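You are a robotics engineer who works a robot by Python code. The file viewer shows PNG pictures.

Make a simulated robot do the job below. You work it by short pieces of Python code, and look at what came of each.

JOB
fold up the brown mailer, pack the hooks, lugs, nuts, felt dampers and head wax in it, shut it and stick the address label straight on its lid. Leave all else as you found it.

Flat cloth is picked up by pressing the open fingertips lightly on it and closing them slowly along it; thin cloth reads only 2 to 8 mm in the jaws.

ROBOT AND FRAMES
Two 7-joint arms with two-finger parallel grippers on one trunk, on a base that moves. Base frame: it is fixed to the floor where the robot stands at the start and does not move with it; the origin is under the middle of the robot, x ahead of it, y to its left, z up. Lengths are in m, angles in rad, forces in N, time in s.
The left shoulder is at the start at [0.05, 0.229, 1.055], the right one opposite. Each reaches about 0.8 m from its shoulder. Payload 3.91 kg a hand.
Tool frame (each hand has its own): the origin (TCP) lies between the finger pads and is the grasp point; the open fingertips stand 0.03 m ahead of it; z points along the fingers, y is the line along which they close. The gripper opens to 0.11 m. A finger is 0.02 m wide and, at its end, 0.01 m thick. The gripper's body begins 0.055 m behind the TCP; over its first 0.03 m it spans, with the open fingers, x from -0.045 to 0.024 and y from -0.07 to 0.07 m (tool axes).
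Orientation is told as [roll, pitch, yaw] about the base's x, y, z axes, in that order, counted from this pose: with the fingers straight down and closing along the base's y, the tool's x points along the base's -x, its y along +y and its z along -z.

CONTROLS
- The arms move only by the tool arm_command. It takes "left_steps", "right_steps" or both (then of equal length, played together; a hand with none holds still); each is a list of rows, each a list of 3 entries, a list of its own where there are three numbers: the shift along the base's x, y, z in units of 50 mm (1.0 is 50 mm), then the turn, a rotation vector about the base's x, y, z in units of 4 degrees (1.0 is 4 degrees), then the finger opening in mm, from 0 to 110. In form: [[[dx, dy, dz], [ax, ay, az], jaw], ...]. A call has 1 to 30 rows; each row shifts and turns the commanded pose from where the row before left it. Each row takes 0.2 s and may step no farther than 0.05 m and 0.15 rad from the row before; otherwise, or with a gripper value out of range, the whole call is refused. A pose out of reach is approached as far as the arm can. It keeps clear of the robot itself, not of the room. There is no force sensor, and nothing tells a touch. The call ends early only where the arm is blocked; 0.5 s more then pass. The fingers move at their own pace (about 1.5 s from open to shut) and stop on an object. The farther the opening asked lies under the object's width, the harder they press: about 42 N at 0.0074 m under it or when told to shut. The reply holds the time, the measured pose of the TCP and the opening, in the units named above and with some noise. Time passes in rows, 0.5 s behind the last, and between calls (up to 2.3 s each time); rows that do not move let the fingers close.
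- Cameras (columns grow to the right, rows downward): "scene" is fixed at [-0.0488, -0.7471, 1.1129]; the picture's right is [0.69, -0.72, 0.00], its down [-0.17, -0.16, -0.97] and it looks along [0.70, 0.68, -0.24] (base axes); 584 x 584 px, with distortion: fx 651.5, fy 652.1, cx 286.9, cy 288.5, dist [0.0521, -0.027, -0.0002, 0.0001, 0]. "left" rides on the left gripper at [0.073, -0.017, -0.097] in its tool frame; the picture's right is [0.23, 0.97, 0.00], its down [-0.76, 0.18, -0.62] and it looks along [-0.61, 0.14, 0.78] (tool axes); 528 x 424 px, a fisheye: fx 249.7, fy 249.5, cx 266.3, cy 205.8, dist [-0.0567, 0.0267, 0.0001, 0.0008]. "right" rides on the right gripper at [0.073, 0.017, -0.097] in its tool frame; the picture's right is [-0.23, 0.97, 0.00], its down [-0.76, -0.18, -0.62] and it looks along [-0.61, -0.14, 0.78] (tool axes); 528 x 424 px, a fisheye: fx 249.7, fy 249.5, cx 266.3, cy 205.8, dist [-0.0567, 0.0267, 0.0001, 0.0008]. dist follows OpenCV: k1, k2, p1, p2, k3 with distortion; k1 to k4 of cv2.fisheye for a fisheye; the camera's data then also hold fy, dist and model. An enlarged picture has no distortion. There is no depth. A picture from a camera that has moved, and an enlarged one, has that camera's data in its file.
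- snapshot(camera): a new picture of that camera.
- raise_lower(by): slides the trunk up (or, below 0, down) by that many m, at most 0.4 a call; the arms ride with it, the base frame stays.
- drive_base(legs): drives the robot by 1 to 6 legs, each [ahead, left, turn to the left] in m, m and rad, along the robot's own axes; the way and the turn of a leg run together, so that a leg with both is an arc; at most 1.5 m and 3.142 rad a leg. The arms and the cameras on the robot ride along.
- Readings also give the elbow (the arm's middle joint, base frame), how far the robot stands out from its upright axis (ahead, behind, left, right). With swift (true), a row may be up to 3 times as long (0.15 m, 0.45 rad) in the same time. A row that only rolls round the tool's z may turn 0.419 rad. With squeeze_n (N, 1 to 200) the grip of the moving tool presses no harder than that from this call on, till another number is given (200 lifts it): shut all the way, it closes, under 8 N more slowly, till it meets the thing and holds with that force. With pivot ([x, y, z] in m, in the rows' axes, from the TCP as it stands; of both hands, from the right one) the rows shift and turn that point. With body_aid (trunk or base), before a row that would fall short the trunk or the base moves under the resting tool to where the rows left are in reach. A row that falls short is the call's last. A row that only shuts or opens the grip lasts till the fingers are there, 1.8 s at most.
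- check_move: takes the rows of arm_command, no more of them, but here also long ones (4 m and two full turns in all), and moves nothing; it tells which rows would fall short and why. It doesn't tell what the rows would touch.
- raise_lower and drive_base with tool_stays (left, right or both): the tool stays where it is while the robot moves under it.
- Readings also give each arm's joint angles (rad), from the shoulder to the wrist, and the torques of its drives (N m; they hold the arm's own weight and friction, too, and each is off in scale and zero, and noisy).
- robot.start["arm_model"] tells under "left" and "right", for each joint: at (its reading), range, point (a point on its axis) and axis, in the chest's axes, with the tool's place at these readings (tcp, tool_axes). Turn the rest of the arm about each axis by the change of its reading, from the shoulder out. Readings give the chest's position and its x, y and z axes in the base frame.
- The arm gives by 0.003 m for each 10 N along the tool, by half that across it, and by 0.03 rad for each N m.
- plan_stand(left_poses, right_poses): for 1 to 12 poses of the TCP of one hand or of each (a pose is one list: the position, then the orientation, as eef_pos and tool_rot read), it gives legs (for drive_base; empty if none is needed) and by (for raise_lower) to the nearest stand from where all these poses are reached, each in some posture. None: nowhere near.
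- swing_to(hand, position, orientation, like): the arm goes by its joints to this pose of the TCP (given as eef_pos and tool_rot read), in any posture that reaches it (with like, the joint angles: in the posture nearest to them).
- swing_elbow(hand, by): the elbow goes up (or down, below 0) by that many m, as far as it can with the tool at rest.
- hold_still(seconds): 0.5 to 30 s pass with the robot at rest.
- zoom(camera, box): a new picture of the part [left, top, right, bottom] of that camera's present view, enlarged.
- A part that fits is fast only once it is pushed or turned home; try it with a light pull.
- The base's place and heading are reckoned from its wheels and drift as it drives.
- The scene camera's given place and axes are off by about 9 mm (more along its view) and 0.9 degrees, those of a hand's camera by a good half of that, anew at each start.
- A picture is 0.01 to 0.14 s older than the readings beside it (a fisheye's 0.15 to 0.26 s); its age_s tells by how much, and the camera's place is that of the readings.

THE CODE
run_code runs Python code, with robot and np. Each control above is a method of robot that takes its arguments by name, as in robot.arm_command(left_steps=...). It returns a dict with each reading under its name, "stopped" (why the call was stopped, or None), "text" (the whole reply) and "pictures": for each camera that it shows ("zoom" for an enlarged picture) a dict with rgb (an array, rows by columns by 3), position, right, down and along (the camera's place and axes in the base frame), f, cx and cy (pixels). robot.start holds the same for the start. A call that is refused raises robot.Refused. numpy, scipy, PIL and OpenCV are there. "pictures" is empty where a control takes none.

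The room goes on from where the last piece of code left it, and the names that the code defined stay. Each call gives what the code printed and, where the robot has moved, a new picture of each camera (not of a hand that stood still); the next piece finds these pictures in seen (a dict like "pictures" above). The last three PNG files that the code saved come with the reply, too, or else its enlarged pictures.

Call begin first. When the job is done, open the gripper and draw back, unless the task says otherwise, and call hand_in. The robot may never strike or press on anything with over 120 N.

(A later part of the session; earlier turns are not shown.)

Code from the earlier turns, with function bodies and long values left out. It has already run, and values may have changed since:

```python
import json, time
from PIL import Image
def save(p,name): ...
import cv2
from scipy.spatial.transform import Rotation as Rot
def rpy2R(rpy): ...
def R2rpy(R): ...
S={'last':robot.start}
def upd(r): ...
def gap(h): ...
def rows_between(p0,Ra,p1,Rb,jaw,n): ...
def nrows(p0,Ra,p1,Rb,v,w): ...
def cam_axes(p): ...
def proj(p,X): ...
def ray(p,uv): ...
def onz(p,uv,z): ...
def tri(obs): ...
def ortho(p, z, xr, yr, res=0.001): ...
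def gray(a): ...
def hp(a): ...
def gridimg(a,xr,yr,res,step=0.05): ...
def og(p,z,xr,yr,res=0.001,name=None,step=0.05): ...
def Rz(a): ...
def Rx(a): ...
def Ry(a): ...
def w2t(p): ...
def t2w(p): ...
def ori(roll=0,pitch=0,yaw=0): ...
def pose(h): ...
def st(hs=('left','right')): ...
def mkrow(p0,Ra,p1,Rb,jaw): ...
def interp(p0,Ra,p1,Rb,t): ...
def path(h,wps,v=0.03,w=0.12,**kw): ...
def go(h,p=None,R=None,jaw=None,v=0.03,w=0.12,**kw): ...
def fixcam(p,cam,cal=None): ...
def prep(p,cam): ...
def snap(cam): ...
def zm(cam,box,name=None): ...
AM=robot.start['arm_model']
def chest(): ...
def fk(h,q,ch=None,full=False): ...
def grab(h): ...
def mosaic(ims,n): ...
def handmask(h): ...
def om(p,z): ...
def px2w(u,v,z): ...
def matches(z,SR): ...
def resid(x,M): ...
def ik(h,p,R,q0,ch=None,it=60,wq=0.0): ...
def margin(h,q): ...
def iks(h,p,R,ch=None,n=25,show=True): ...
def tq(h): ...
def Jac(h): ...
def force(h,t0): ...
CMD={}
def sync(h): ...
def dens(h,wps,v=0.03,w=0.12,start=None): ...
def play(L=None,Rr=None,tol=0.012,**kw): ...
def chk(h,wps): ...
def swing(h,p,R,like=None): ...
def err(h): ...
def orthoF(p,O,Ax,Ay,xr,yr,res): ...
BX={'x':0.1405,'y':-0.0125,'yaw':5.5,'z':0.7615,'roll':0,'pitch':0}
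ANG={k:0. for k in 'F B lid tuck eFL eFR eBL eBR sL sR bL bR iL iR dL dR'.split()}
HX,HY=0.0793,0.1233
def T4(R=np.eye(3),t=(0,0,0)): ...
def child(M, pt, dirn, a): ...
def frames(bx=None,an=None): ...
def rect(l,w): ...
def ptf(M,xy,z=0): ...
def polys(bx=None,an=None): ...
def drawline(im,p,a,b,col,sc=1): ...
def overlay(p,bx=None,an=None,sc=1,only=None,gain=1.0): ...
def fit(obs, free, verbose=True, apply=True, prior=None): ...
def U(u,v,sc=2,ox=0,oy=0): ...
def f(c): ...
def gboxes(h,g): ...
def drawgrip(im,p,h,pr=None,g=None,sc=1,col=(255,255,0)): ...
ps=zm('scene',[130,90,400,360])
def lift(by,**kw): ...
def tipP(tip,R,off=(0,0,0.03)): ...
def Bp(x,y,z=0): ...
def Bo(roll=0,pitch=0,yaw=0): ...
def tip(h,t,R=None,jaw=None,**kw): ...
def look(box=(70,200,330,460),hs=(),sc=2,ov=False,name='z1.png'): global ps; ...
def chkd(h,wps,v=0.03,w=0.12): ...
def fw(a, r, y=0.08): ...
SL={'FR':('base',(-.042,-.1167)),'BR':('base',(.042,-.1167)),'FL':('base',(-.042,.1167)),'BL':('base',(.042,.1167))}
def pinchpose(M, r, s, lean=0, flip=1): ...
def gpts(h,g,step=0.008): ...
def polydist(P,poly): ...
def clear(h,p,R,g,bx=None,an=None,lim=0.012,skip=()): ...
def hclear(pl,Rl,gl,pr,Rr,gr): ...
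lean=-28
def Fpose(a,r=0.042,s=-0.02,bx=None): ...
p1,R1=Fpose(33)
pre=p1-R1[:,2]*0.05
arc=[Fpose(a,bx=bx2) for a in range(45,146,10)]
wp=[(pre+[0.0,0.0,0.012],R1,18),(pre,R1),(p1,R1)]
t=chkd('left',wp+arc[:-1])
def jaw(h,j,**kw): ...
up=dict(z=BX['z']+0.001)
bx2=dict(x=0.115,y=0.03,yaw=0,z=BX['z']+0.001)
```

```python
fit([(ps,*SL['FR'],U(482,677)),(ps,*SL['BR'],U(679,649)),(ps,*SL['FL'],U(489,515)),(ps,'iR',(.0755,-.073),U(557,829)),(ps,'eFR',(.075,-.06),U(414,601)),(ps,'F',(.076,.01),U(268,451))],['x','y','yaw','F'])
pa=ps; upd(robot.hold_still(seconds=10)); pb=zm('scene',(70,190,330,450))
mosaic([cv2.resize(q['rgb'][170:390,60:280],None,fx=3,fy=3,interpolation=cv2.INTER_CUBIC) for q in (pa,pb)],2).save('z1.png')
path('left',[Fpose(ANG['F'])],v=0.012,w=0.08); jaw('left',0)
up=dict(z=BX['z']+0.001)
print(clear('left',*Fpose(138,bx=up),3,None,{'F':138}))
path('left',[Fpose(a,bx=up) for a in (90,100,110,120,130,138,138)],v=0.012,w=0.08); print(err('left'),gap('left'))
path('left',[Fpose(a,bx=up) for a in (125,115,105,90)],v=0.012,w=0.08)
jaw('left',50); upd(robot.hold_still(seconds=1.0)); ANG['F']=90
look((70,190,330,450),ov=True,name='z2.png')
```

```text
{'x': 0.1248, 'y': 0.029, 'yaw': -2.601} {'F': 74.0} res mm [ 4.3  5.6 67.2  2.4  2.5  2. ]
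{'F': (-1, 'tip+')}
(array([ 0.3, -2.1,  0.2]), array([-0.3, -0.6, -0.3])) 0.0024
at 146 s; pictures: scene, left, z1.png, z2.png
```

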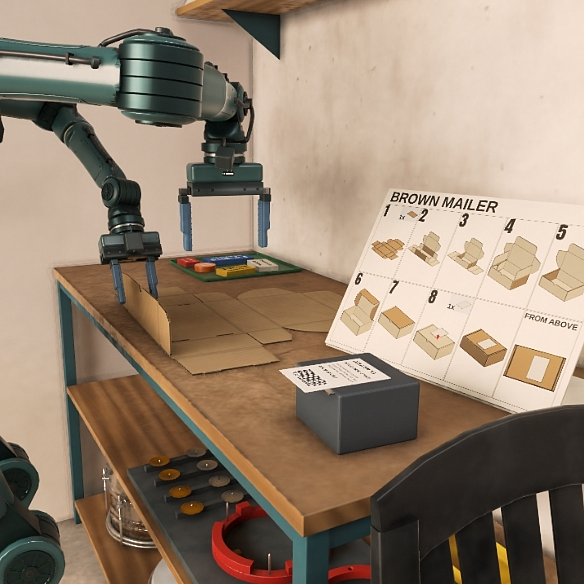

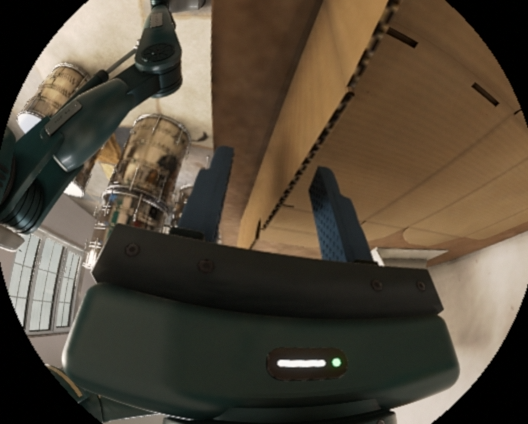

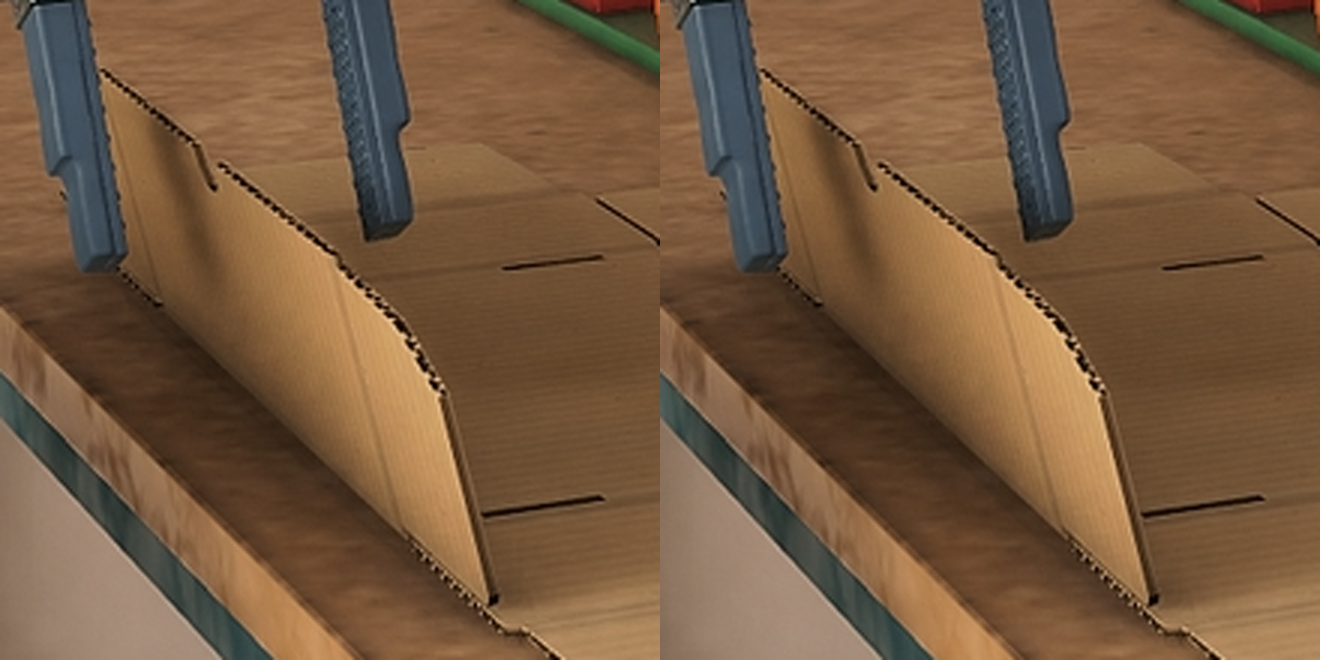

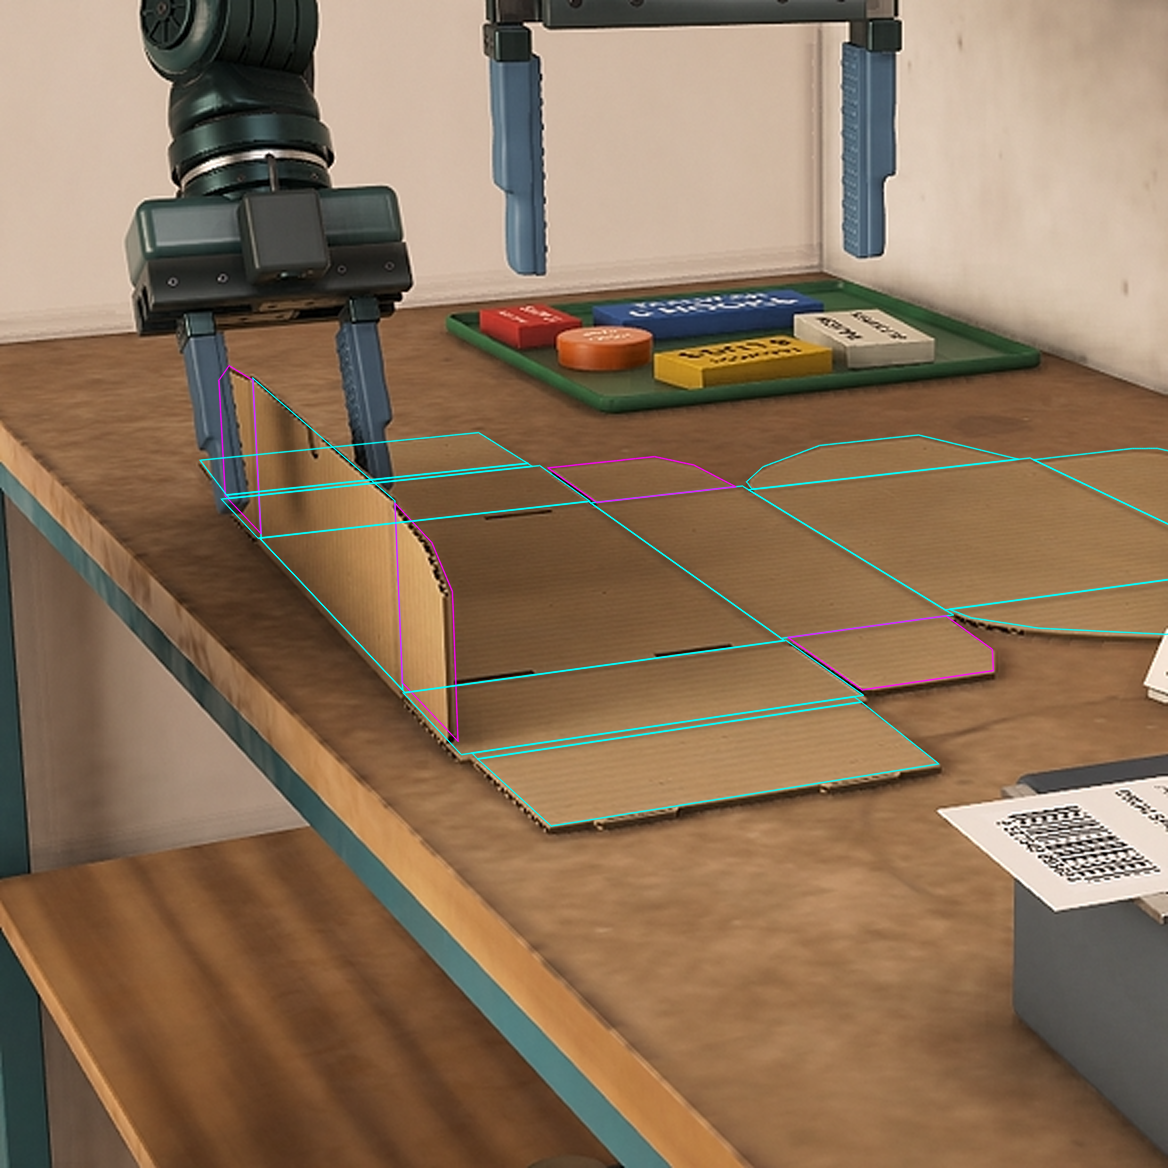

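```python
def findslots(p,rad=0.018,thr=0.55):
    obs=[]; M=frames()['base']; res=0.0005
    T=np.ones((88,30),np.float32); T[12:76,11:19]=0; T=cv2.GaussianBlur(T,(0,0),1.5)
    for k,(_,xy) in SL.items():
        xr=(xy[0]-0.022-rad,xy[0]+0.022+rad); yr=(xy[1]-0.0075-rad,xy[1]+0.0075+rad)
        X=ptf(M,xy)[0]; uv=proj(p,X)[0]; H,W=p['rgb'].shape[:2]
        if not(3<uv[0]<W-3 and 3<uv[1]<H-3): continue
        a,P=orthoF(p,M[:3,3]+[0,0,0.0007],M[:3,0],M[:3,1],xr,yr,res)
        Rm=cv2.matchTemplate(gray(a),T,cv2.TM_CCOEFF_NORMED); _,mx,_,(u,v)=cv2.minMaxLoc(Rm)
        if mx>thr: obs.append((p,'base',(*xy,0.0007),proj(p,(P[v+43,u+14]+P[v+44,u+15])/2)[0])); print(k,round(mx,2),end='; ')
    print(); return obs
def show(p,name,sc=2,ov=True,hs=(),gain=1.0,only=None):
    im=overlay(p,sc=sc,only=only if ov else ['x'],gain=gain)
    for h in hs: drawgrip(im,p,h,sc=sc)
    Image.fromarray(im).save(name)
def hsnap(h):
    upd(robot.hold_still(seconds=0.5)); return snap(h)
p0,R_=CMD['left']; path('left',[(p0-R_[:,2]*0.06,R_),([0.08,0.30,0.93],ori(0,0,-70),110)])
go('right',[0.10,-0.04,0.98],ori(0,0,60))
pr=hsnap('right'); pl=snap('left')
fit(findslots(pr)+findslots(zm('scene',(70,190,330,450))),['x','y','yaw'])
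show(pr,'z1.png'); st()
```

```text
FR 0.96; BR 0.95; FL 0.76; BL 0.92; 
FR 0.83; BR 0.96; BL 0.91; 
{'x': 0.1234, 'y': 0.025, 'yaw': -2.647} {} res mm [0.5 0.7 1.  0.7 0.9 0.6 0.4]
left [0.0799 0.2987 0.9298] [  0.1  -0.2 -70.4] gap 0.1099 q [ 1.86  1.05 -2.17  1.92  1.59 -1.19 -0.42] el [-0.13  0.49  1.23]
right [ 0.1019 -0.0404  0.983 ] [-0.2  0.1 60.3] gap 0.1101 q [ 1.47  0.39 -1.51  1.71  1.48 -1.61  0.28] el [ 0.01 -0.33  1.16]
t 150.8 stopped None chest [-0.3369 -0.0044  1.1937]
at 151 s; pictures: scene, right, left, z1.png
```

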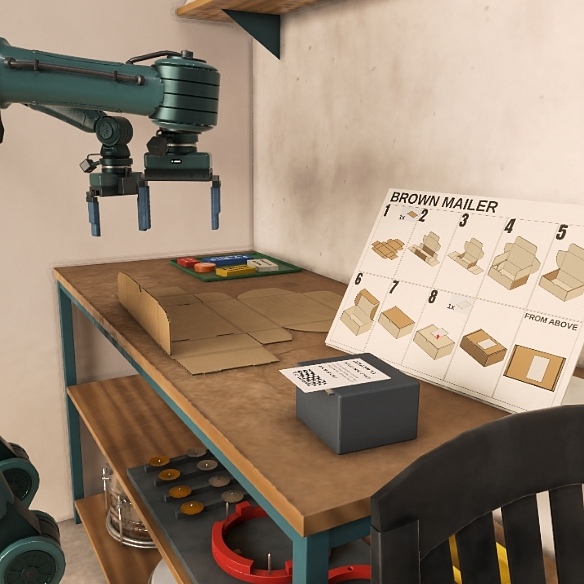

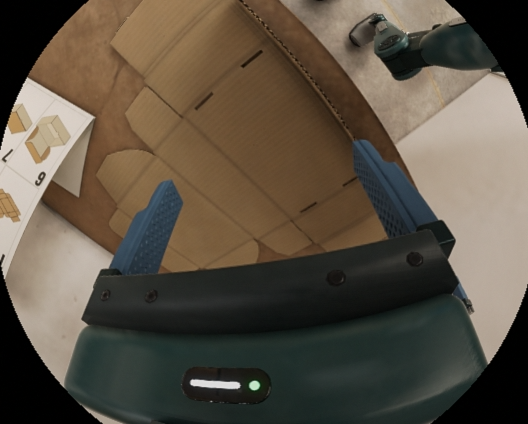

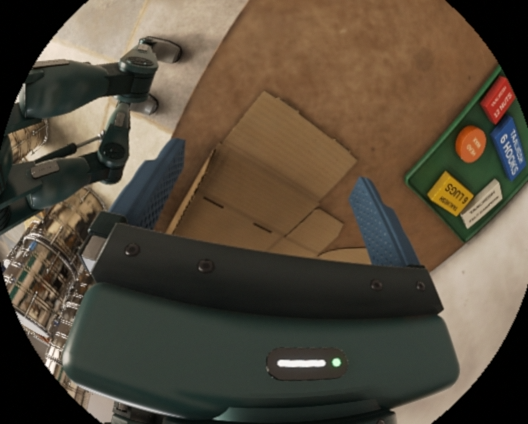

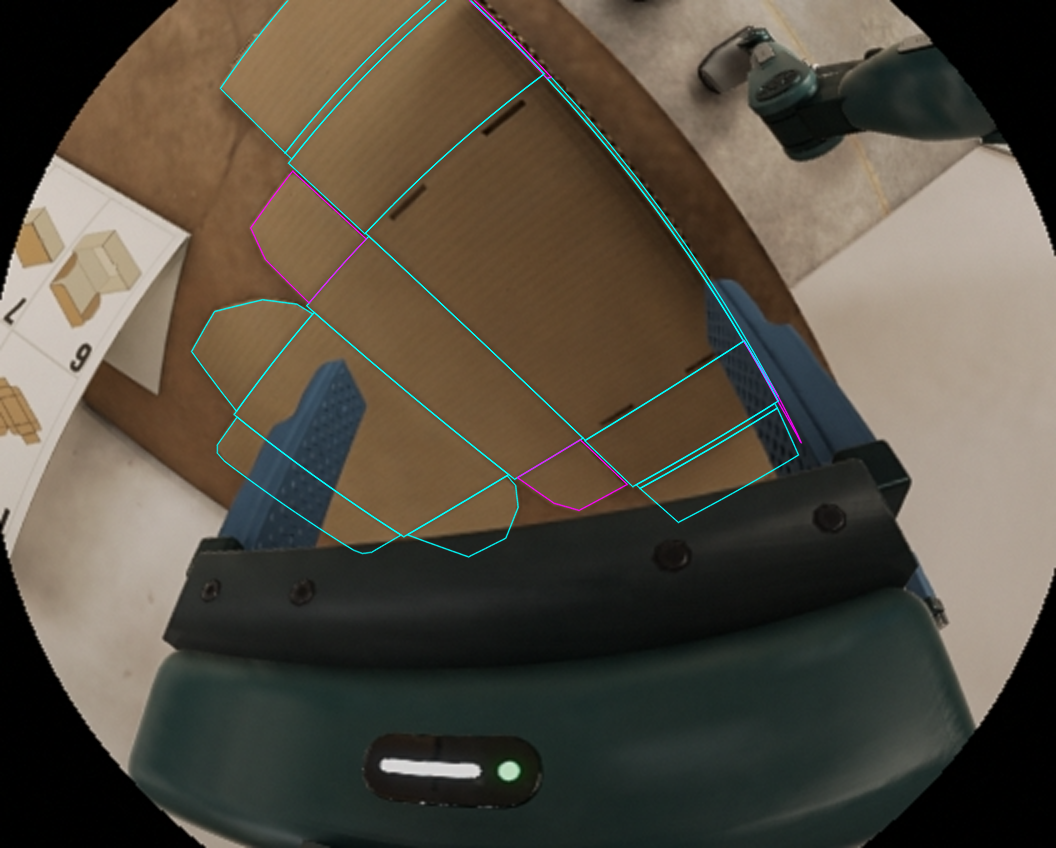

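```python
ANG['F']=88
bx3=dict(x=0.08,y=0.01,yaw=22)
def Epose(B,phi,lam,flip,bx=bx3,r=0.042,s=-0.042): return pinchpose(frames(bx,{'B':B,'eBL':phi})['eBL'],r,s,lam,flip)
for lam in (-30,-40,-50):
  for flip in (1,-1):
    print('lam',lam,'flip',flip,'camdir',np.round(Epose(90,0,lam,flip)[1][:,0],2))
    for B,phi in ((0,45),(20,30),(45,10),(90,0),(120,0),(140,0),(140,-15)):
        P=Epose(B,phi,lam,flip); print('  ',B,phi,clear('left',*P,3,bx3,{'B':B,'eBL':phi},lim=0.015,skip=('eBL',)))
```

```text
lam -30 flip 1 camdir [ 0.19 -0.46  0.87]
   0 45 {}
   20 30 {}
   45 10 {'table': (13, 'body')}
   90 0 {}
   120 0 {}
   140 0 {'table': (7, 'back'), 'sL': (11, 'tip+'), 'iL': (-1, 'body')}
   140 -15 {'iL': (13, 'body')}
lam -30 flip -1 camdir [-0.19  0.46 -0.87]
   0 45 {}
   20 30 {}
   45 10 {'table': (13, 'body')}
   90 0 {'table': (7, 'cam')}
   120 0 {'table': (-15, 'cam')}
   140 0 {'table': (-28, 'cam'), 'sL': (11, 'tip-'), 'iL': (-1, 'body')}
   140 -15 {'table': (12, 'cam'), 'iL': (13, 'body')}
lam -40 flip 1 camdir [ 0.24 -0.6   0.77]
   0 45 {'table': (13, 'cam')}
   20 30 {'dL': (6, 'cam')}
   45 10 {'dL': (-1, 'cam')}
   90 0 {'dL': (-1, 'cam')}
   120 0 {'dL': (-1, 'cam')}
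   140 0 {'table': (15, 'tip+'), 'dL': (-1, 'cam'), 'sL': (12, 'tip+'), 'iL': (-1, 'body')}
   140 -15 {'dL': (10, 'cam')}
lam -40 flip -1 camdir [-0.24  0.6  -0.77]
   0 45 {}
   20 30 {}
   45 10 {}
   90 0 {}
   120 0 {}
   140 0 {'table': (4, 'cam'), 'sL': (12, 'tip-'), 'iL': (-1, 'body')}
   140 -15 {}
lam -50 flip 1 camdir [ 0.29 -0.71  0.64]
   0 45 {'table': (-6, 'cam'), 'dL': (-1, 'cam')}
   20 30 {'dL': (-1, 'cam')}
   45 10 {'dL': (-1, 'cam')}
   90 0 {'dL': (-1, 'cam')}
   120 0 {'dL': (-1, 'cam')}
   140 0 {'dL': (-1, 'cam'), 'sL': (13, 'tip+'), 'iL': (4, 'body')}
   140 -15 {'dL': (3, 'cam')}
lam -50 flip -1 camdir [-0.29  0.71 -0.64]
   0 45 {'table': (7, 'body')}
   20 30 {'dL': (10, 'back')}
   45 10 {'dL': (4, 'back')}
   90 0 {'dL': (4, 'back')}
   120 0 {'dL': (4, 'back')}
   140 0 {'dL': (4, 'back'), 'sL': (13, 'tip-'), 'iL': (4, 'body')}
   140 -15 {'dL': (5, 'back')}
at 151 s; pictures: none, as the robot has not moved
```

```python
def FR_(a=None,bx=None,r=0.025,s=0.0,lean=15): return pinchpose(frames(bx,{'F':ANG['F'] if a is None else a})['F'],r,s,lean,-1)
P=FR_(); print(np.round(P[1].T,2), clear('right',*P,24))
bx3=dict(x=0.085,y=0.0,yaw=22)
wp=[(P[0]-P[1][:,2]*0.08,P[1],24),P]
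t=chkd('right',wp+[FR_(bx=bx3),FR_(bx={**bx3,'z':0.85})]); print(t)
for B,phi in ((0,45),(20,30),(45,10),(90,0),(120,0),(140,-6)):
    E=Epose(B,phi,-30,1,bx3,s=-0.046); o=iks('left',*E,n=6,show=False); print(B,np.round(E[0],3),np.round(E[1][:,2],2),[(round(m,2),np.round(q,1).tolist()) for m,q in o[:2]])
```

```text
[[-0.04 -0.97 -0.26]
 [-1.    0.05 -0.03]
 [ 0.05  0.26 -0.97]] {'F': (10, 'fin-')}
every row is in reach
0 [0.152 0.208 0.81 ] [-0.23 -0.76 -0.61] [(np.float64(0.11), [1.4, 0.5, -2.5, 0.9, 0.0, 1.2, -0.3]), (np.float64(0.11), [0.6, 0.2, -0.0, 0.9, -2.1, 1.9, 0.1])]
20 [0.134 0.213 0.814] [-0.02 -0.82 -0.58] [(np.float64(0.15), [1.2, 0.8, -1.8, 1.2, 2.7, -0.9, 2.7]), (np.float64(0.14), [0.4, 0.2, 0.2, 1.2, -2.1, 1.9, -0.2])]
45 [0.121 0.216 0.813] [ 0.09 -0.88 -0.46] [(np.float64(0.61), [0.4, 0.7, -0.6, 1.3, 2.0, -1.2, 2.4]), (np.float64(0.34), [1.3, 0.8, -2.2, 1.3, 0.1, 0.9, -1.4])]
90 [0.088 0.204 0.822] [ 0.32 -0.8  -0.5 ] [(np.float64(0.66), [1.1, 1.1, -1.9, 1.7, -0.0, 0.4, -2.1]), (np.float64(0.39), [0.1, 0.1, 0.3, 1.7, 1.1, -1.6, 1.7])]
120 [0.06  0.193 0.814] [ 0.56 -0.71 -0.43] [(np.float64(0.19), [0.4, 1.1, -1.1, 1.9, -0.1, 0.1, -2.8]), (np.float64(0.18), [-0.1, -0.2, 0.5, 1.9, 1.0, -1.5, 1.1])]
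140 [0.049 0.188 0.806] [ 0.62 -0.68 -0.39] [(np.float64(0.64), [-0.2, 0.9, -0.5, 1.9, -1.3, 0.3, -2.2]), (np.float64(0.6), [0.9, 1.1, -2.0, 1.9, 1.5, 0.4, 1.6])]
at 151 s; pictures: scene
```

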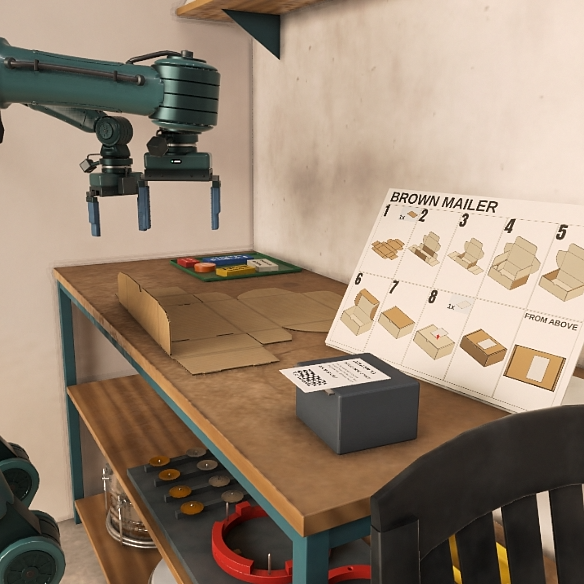

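```python
path('right',wp[:1]); path('right',wp[1:],v=0.015); jaw('right',0); print(gap('right'))
bx3=dict(x=0.088,y=0.0,yaw=20)
go('right',*FR_(bx=dict(z=BX['z']+0.002)),v=0.01)
go('right',*FR_(bx={**bx3,'z':BX['z']+0.002}),v=0.008,w=0.03)
BX.update(bx3)
lifted={'z':BX['z']+0.05,'roll':10}
path('right',[FR_(80,bx=lifted)],v=0.008,w=0.03); print(err('right'))
upd(robot.hold_still(seconds=1.0))
ps=zm('scene',(70,190,330,450)); Image.fromarray(overlay(ps,lifted,{'F':80},sc=2)).save('z1.png')
```

```text
0.0026
(array([ 1. , -0.5,  2.1]), array([-0.4, -0.2,  0.2]))
at 162 s; pictures: scene, right, z1.png
```

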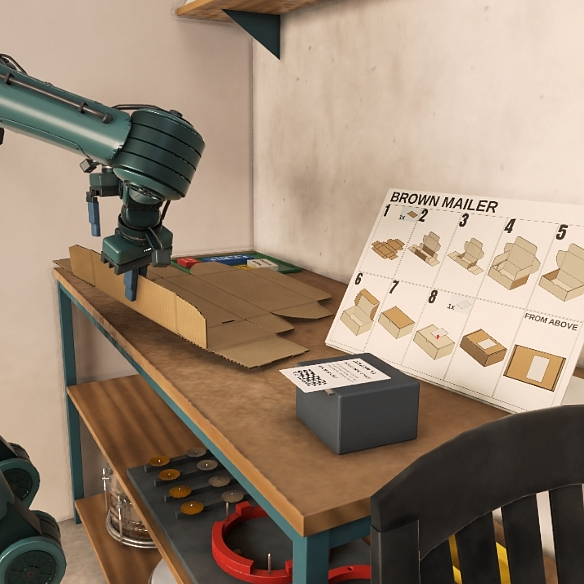

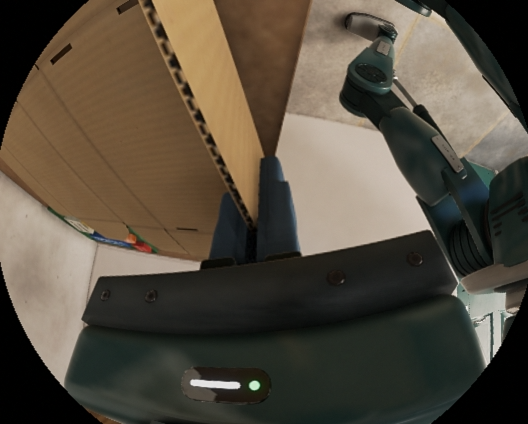

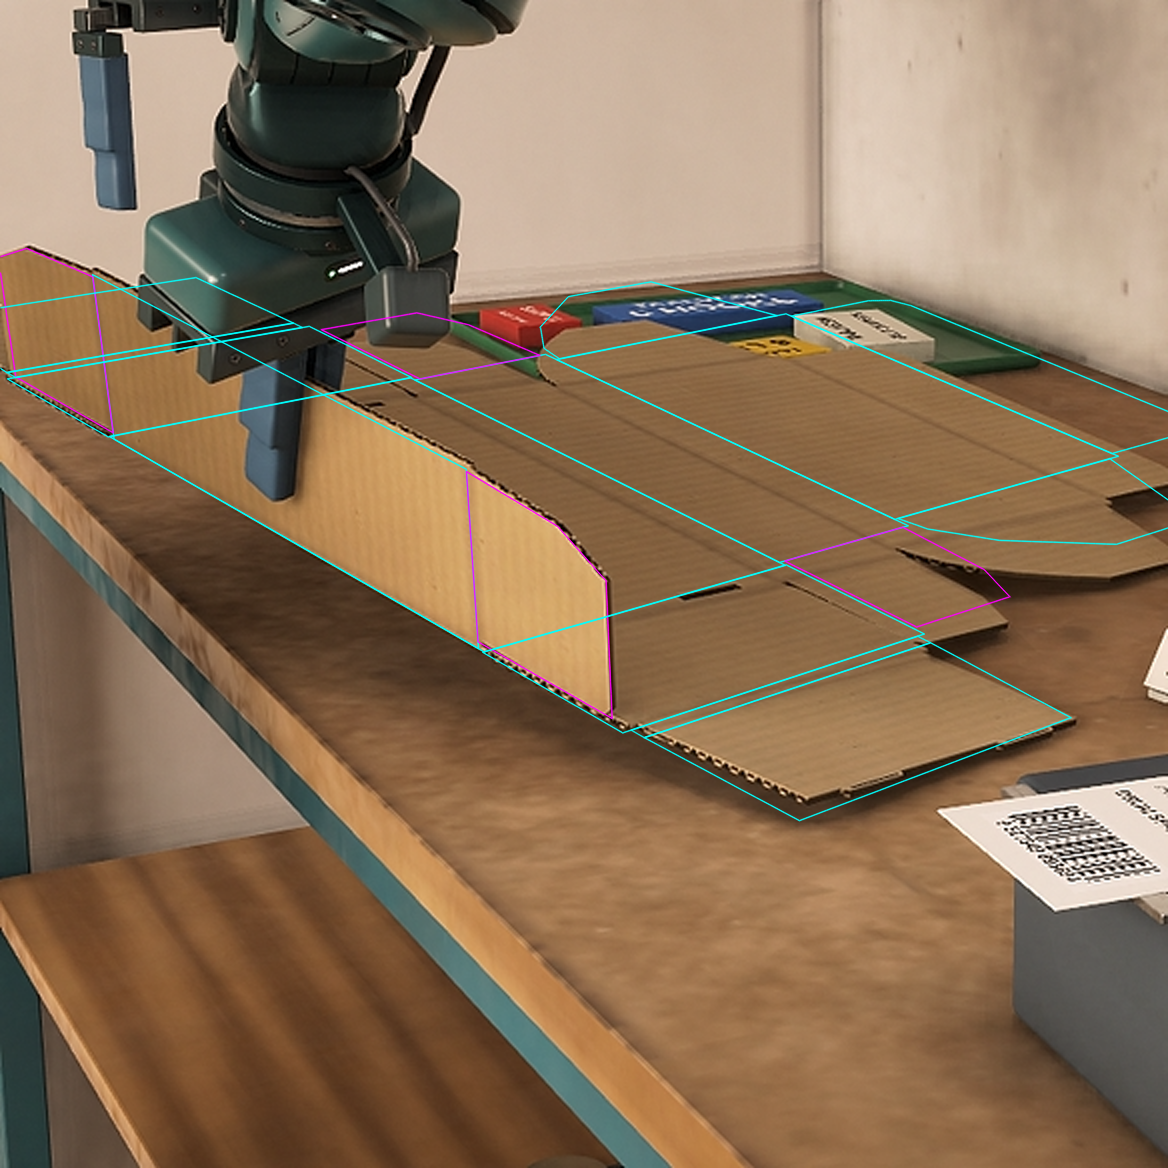

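```python
lifted={'z':BX['z']+0.075,'roll':16}
path('right',[FR_(78,bx=lifted)],v=0.008,w=0.03); print(err('right'))
def base_from_wall(h,r,s,lean,flip,a):
    # base pose implied by the measured pinch on the front wall and crease angle a
    p,R=pose(h); p0,R0_=pinchpose(frames(dict(x=0,y=0,z=0,roll=0,pitch=0,yaw=0),{'F':a})['F'],r,s,lean,flip)
    M=T4(R,p)@np.linalg.inv(T4(R0_,p0)); e=np.degrees(Rot.from_matrix(M[:3,:3]).as_euler('xyz'))
    return dict(x=M[0,3],y=M[1,3],z=M[2,3],roll=e[0],pitch=e[1],yaw=e[2])
bl=base_from_wall('right',0.025,0,15,-1,76); print(bl)
E=Epose(0,5,-30,1,bl,s=-0.046); pre=(E[0]-E[1][:,2]*0.07,E[1],40)
print(np.round(E[0],3),np.round(E[1].T,2))
wp=[(pre[0]+[0,0,0.03],pre[1],40),pre]
seq=[Epose(B,phi,-30,1,{},s=-0.046) for B,phi in ((10,30),(20,25),(45,10),(70,0),(90,0),(120,0),(140,-6))]
print(chkd('left',wp+[E]+seq)); st()
```

```text
(array([-0. , -0.4,  0.2]), array([-0.3, -0.3,  0.2]))
{'x': np.float64(0.08775829732080045), 'y': np.float64(0.0002721992979650076), 'z': np.float64(0.834117694704731), 'roll': np.float64(15.631339088038196), 'pitch': np.float64(1.7746956626520103), 'yaw': np.float64(20.72546856647739)}
[0.157 0.218 0.886] [[ 0.97 -0.13 -0.2 ]
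 [ 0.15 -0.32  0.94]
 [-0.19 -0.94 -0.29]]
left hand would fall short: row 11, 12, 13, 14, 15, 16, 17, 18, 19, 20, 21, 22, 23, 24, 25, 26, 27, 28, 29, 30 (row 11: joint 6, 7 at its end (1 is at the shoulder); short by 0.003 m and 0.052 rad; another posture of the arm reaches the last pose; with body_aid the robot looks for a place from which the rows are in reach)
left [0.0799 0.2988 0.9297] [ -0.   -0.2 -70.4] gap 0.1099 q [ 1.86  1.05 -2.17  1.92  1.59 -1.2  -0.42] el [-0.13  0.49  1.23]
right [ 0.0105 -0.0521  0.8853] [-13.6 -30.3 113.8] gap 0.0026 q [ 1.17  0.81 -1.64  2.12  1.26 -0.85 -0.61] el [-0.07 -0.44  1.1 ]
t 163.9 stopped None chest [-0.3366 -0.004   1.1912]
at 164 s; pictures: scene, right
```

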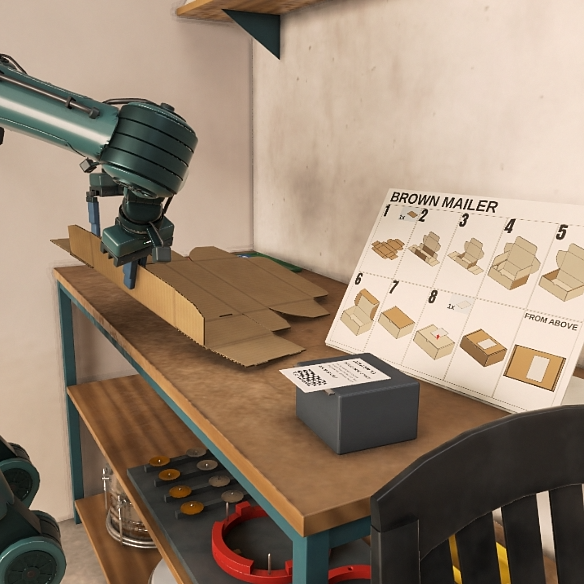

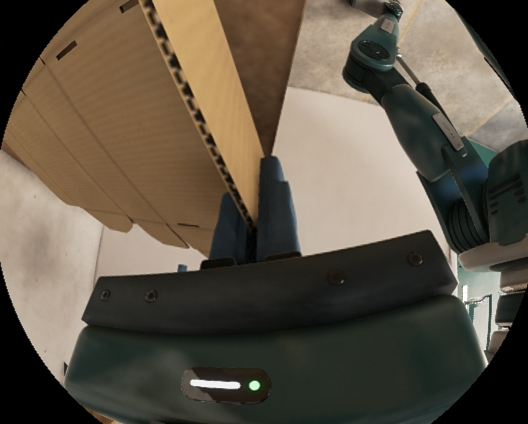

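```python
_AX={h:np.array(AM[h]['axis'])/np.linalg.norm(AM[h]['axis'],axis=1)[:,None] for h in AM}
_K={h:[np.array([[0,-a[2],a[1]],[a[2],0,-a[0]],[-a[1],a[0],0]]) for a in _AX[h]] for h in AM}
_K2={h:[k@k for k in _K[h]] for h in AM}; _PT={h:np.array(AM[h]['point']) for h in AM}; _I=np.eye(3); RG=np.array(AM['left']['range'])
def fk(h,q,ch=None,full=False):
    m=AM[h]; c,Cx=chest() if ch is None else ch; R=Cx; t=c; pts=np.empty((7,3));axs=np.empty((7,3))
    for i in range(7):
        pt=_PT[h][i]; pts[i]=R@pt+t; axs[i]=R@_AX[h][i]; d=q[i]-m['at'][i]
        R=R@(_I+np.sin(d)*_K[h][i]+(1-np.cos(d))*_K2[h][i]); t=pts[i]-R@pt
    p=R@np.array(m['tcp'])+t; Rt=R@np.array(m['tool_axes']).T
    return (p,Rt,pts,axs) if full else (p,Rt)
def track(h,q,poses,ch=None,ns=4):
    ch=chest() if ch is None else ch; out=[]; mid=RG.mean(1); half=(RG[:,1]-RG[:,0])/2
    for P in poses:
        q0=q.copy()
        for k in range(ns):
            q,e=ik(h,P[0],P[1],q,ch,it=12)
            pp,RR,pts,axs=fk(h,q,ch,True); J=np.vstack([np.cross(axs,pp-pts).T,0.25*axs.T]); n=np.linalg.svd(J)[2][-1]
            g=np.exp(-(q-RG[:,0])/0.2)-np.exp(-(RG[:,1]-q)/0.2); q=q+n*np.clip(0.3*(n@g),-0.04,0.04)
        q,e=ik(h,P[0],P[1],q,ch,it=20); out.append((q.copy(),e,abs(q-q0).max()))
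    return out
def plan(h,wps,n=30,ch=None,top=5):
    poses=dens(h,wps[1:],0.03,0.15,start=(wps[0][0],wps[0][1],0)); res=[]
    for m,q in iks(h,wps[0][0],wps[0][1],ch,n=n,show=False):
        tr=track(h,q,poses,ch); mm=min([m]+[margin(h,a[0]) for a in tr]); e=max(a[1] for a in tr)
        res.append((mm-e*50,q,tr[-1][0],max(a[2] for a in tr)))
    res.sort(key=lambda a:-a[0])
    for s_,q,qe,st_ in res[:top]: print(round(s_,2),np.round(q,2),'->',np.round(qe,2),'step',round(st_,2),'el',np.round(fk(h,q,ch,True)[2][3],2))
    return res
t=time.time(); res=plan('left',wp+[E]+seq,n=40,top=10); print(time.time()-t)
```

```text
0.29 [ 1.24  0.76 -1.7   0.73 -0.26  1.67 -0.26] -> [ 0.    0.99 -0.72  1.84 -0.9   0.18 -2.55] step 0.17 el [-0.07  0.43  1.11]
0.21 [ 0.98  0.72 -0.99  0.73 -0.77  1.77 -0.08] -> [-0.09  0.92 -0.59  1.84 -1.16  0.26 -2.35] step 0.15 el [-0.08  0.42  1.06]
0.18 [ 0.92  0.68 -0.81  0.73 -0.9   1.81 -0.04] -> [-0.12  0.89 -0.53  1.84 -1.23  0.29 -2.3 ] step 0.15 el [-0.08  0.41  1.05]
0.16 [ 0.9   0.66 -0.72  0.73 -0.97  1.84 -0.03] -> [-0.13  0.88 -0.51  1.84 -1.27  0.31 -2.28] step 0.15 el [-0.08  0.41  1.05]
0.11 [ 0.86  0.62 -0.56  0.73 -1.1   1.88  0.  ] -> [-0.16  0.84 -0.46  1.84 -1.32  0.35 -2.25] step 0.15 el [-0.08  0.4   1.04]
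0.09 [ 1.49  0.65 -2.47  0.73  0.31  1.68 -0.49] -> [ 0.02  1.   -0.75  1.84 -0.84  0.17 -2.6 ] step 0.18 el [-0.04  0.41  1.16]
0.08 [ 1.49  0.65 -2.48  0.73  0.33  1.68 -0.49] -> [ 0.02  1.   -0.75  1.84 -0.84  0.17 -2.6 ] step 0.18 el [-0.04  0.41  1.16]
0.04 [ 1.2   0.76 -1.58  0.73  2.8  -1.68  2.91] -> [-0.11  0.9  -0.55  1.84  1.93 -0.28  0.83] step 0.15 el [-0.07  0.43  1.1 ]
0.04 [ 1.2   0.76 -1.59  0.73  2.8  -1.68  2.91] -> [-0.11  0.9  -0.55  1.84  1.93 -0.28  0.83] step 0.15 el [-0.07  0.43  1.1 ]
0.02 [ 1.22  0.76 -1.64  0.73  2.84 -1.68  2.9 ] -> [-0.11  0.9  -0.55  1.84  1.93 -0.28  0.83] step 0.15 el [-0.07  0.43  1.11]
5.671855211257935
at 164 s; pictures: none, as the robot has not moved
```

```python
def qnow(h): return np.array(S['last'][h+'_joint angles'])
def swingprev(h,q1,q0=None):
    q0=qnow(h) if q0 is None else q0; G=gpts(h,110,0.02)[0]; A=[]
    for t in np.linspace(0,1,15):
        p,R=fk(h,q0+(q1-q0)*t); A.append(G@R.T+p)
    A=np.vstack(A); print('swept min',np.round(A.min(0),3),'max',np.round(A.max(0),3))
go('left',[0.08,0.30,1.05],None,40)
hi=(pre[0]+[-0.02,0,0.12],pre[1]); q1,e=ik('left',*hi,res[0][1]); print(np.round(q1,2),e); swingprev('left',q1)
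```

```text
[ 1.42  0.97 -1.69  1.09 -0.27  1.59 -0.06] 7.737134995768652e-06
swept min [0.002 0.213 0.955] max [0.375 0.523 1.296]
at 165 s; pictures: scene, left
```

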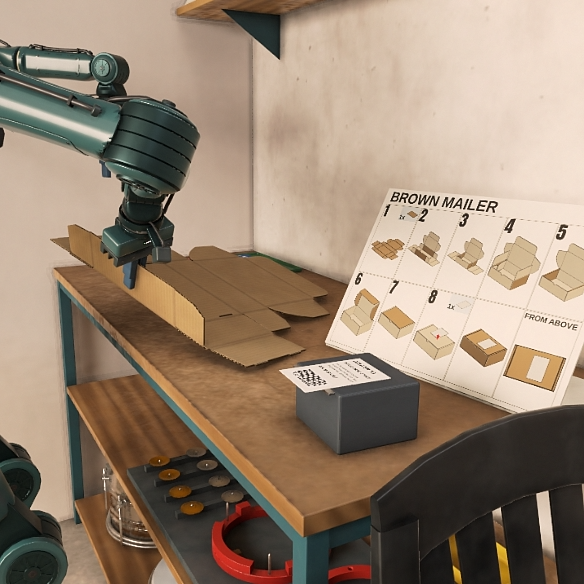

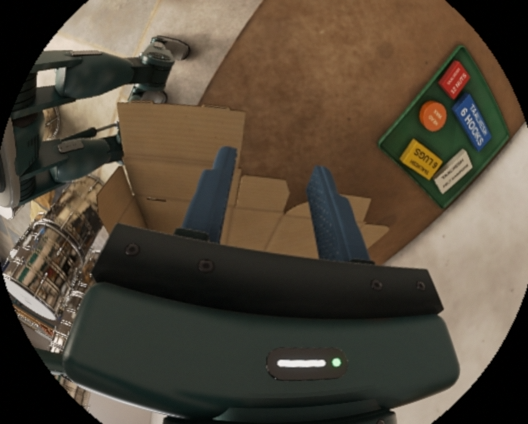

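```python
pl0=snap('left')
swing('left',*hi,like=q1); st(['left'])
pl1=hsnap('left'); ps=zm('scene',(100,190,300,390))
mosaic([overlay(pl0,bl,{'F':76},sc=2)[100:700,100:900],overlay(pl1,bl,{'F':76},sc=2)[0:600,100:900]],2).save('z1.png')
Image.fromarray(overlay(ps,bl,{'F':76},sc=2)).save('z2.png')
```

```text
left [0.1521 0.2838 1.0261] [ 72.9 -11.8 172.5] gap 0.0402 q [ 1.45  0.97 -1.74  1.09 -0.24  1.58 -0.07] el [-0.1   0.47  1.16]
t 170.2 stopped None chest [-0.3368 -0.0047  1.1872]
at 171 s; pictures: scene, left, z1.png, z2.png
```

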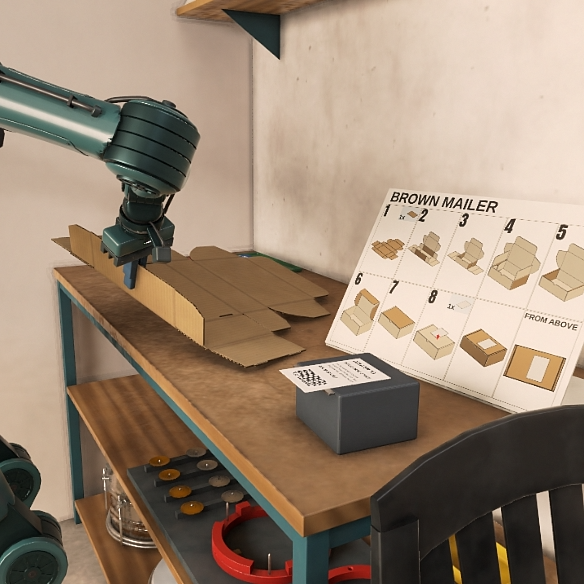

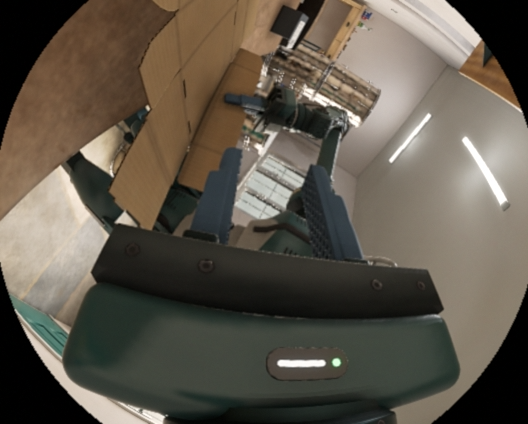

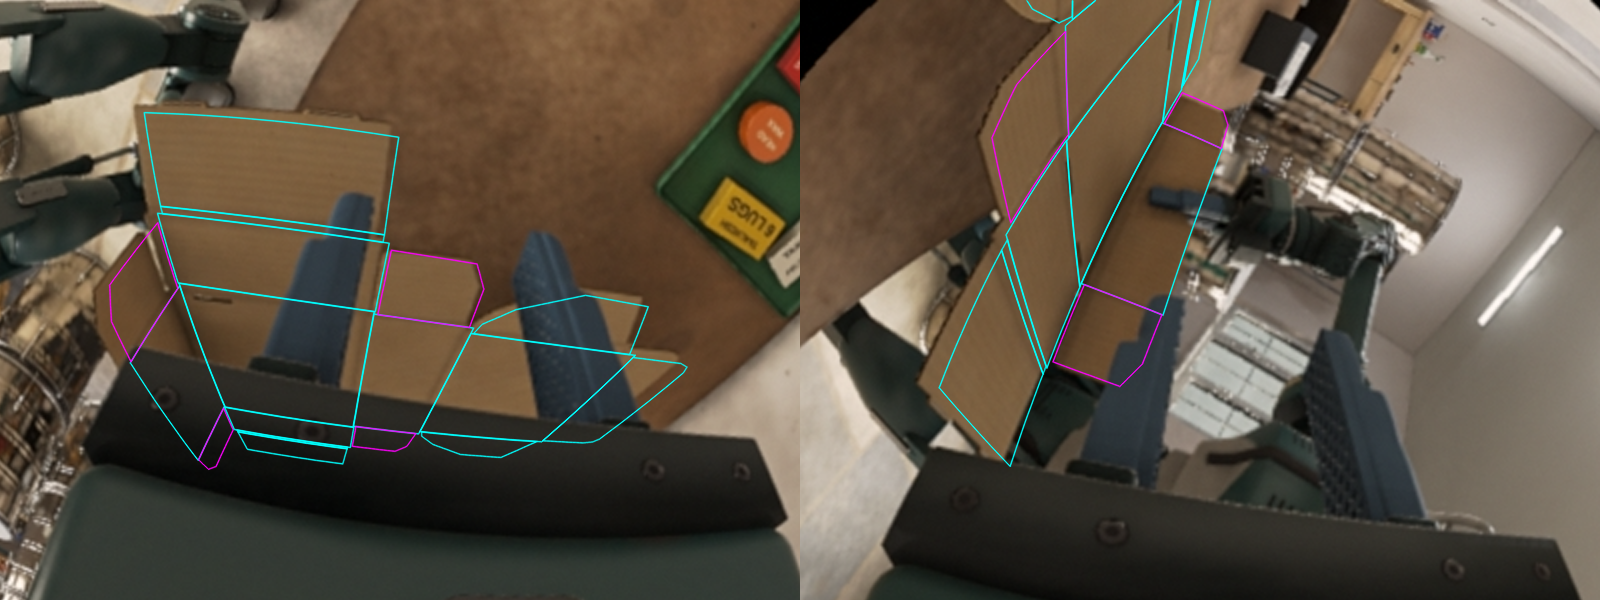

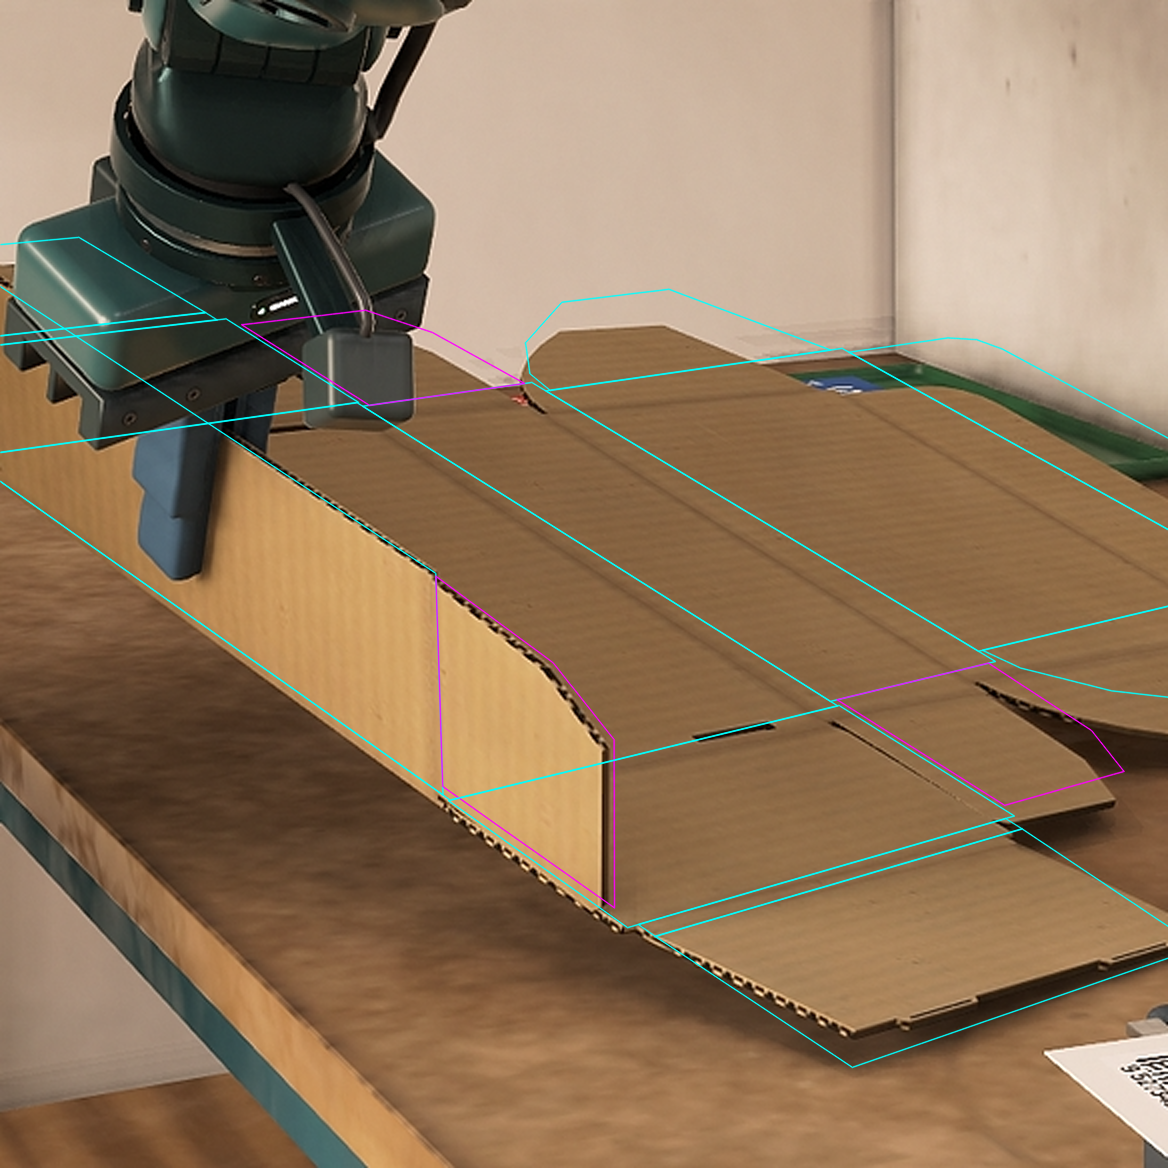

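```python
BX0=dict(BX); BX.update(bl); ANG['F']=74
fit([(pl0,'eBL',(.075,-.06),U(557,361)),(pl0,'iL',(.0755,.073),U(236,205)),(pl0,'iL',(.0755,-.073),U(490,237)),(pl1,'eBL',(.075,-.06),U(277,140)),(pl1,'iL',(.0755,-.073),U(218,382)),
 (ps,*SL['BR'],U(734,732)),(ps,'lid',(0,.112),U(545,412)),(ps,'lid',(0,-.112),U(977,683)),(ps,'eBR',(.075,.06),U(1114,803)),(ps,'F',(.076,.12),U(436,573)),(ps,'dL',(.07,-.068),U(557,331)),(ps,'dL',(.07,-.125),U(665,326)),(ps,'base',(-HX,-HY),U(445,803))],['x','y','z','roll','pitch','yaw','F','B','lid','sL'])
E=Epose(ANG['B'],3,-30,1,{},s=-0.046); pre=(E[0]-E[1][:,2]*0.06,E[1],30)
for q in dens('left',[pre,E],0.02):
    c=clear('left',*q,lim=0.012)
    if c: print(np.round(q[0],3),c)
seq=[Epose(B,phi,-30,1,BX0,s=-0.046) for B,phi in ((10,30),(20,25),(45,10),(70,0),(90,0),(120,0),(140,-6))]
print(chkd('left',[pre,E]+seq))
```

```text
{'x': 0.0839, 'y': -0.0055, 'z': 0.8323, 'roll': 15.6835, 'pitch': 3.932, 'yaw': 21.0661} {'F': 75.7, 'B': -0.7, 'lid': 0.6, 'sL': -3.1} res mm [7.  6.3 3.9 4.2 4.8 0.7 2.6 2.  1.  0.2 0.8 1.1 0.5]
[0.161 0.252 0.886] {'eBL': (10, 'tip-')}
[0.157 0.233 0.881] {'eBL': (10, 'tip-')}
[0.153 0.214 0.876] {'eBL': (10, 'fin-')}
every row is in reach
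at 171 s; pictures: scene
```

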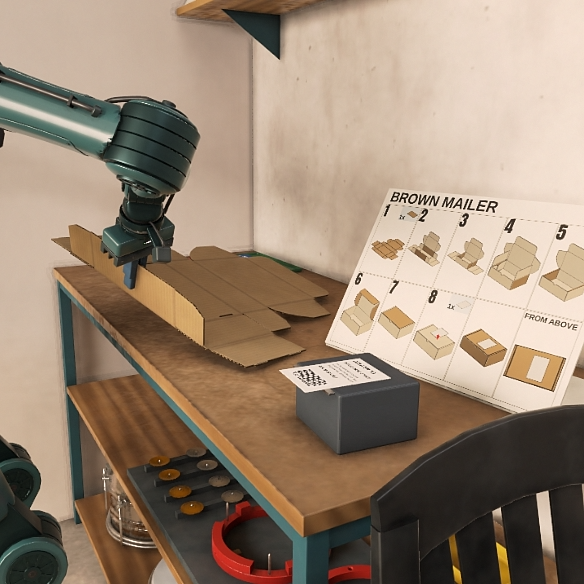

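```python
go('left',*pre,v=0.02); pl=hsnap('left'); print(err('left'))
im=overlay(pl,sc=2); drawgrip(im,pl,'left',sc=2); Image.fromarray(im).save('z1.png')
look((100,190,300,390),hs=('left',),ov=True,name='z2.png')
```

```text
(array([-2.3,  0.1,  1.3]), array([ 0.3, -0.2, -0.3]))
at 173 s; pictures: scene, left, z1.png, z2.png
```

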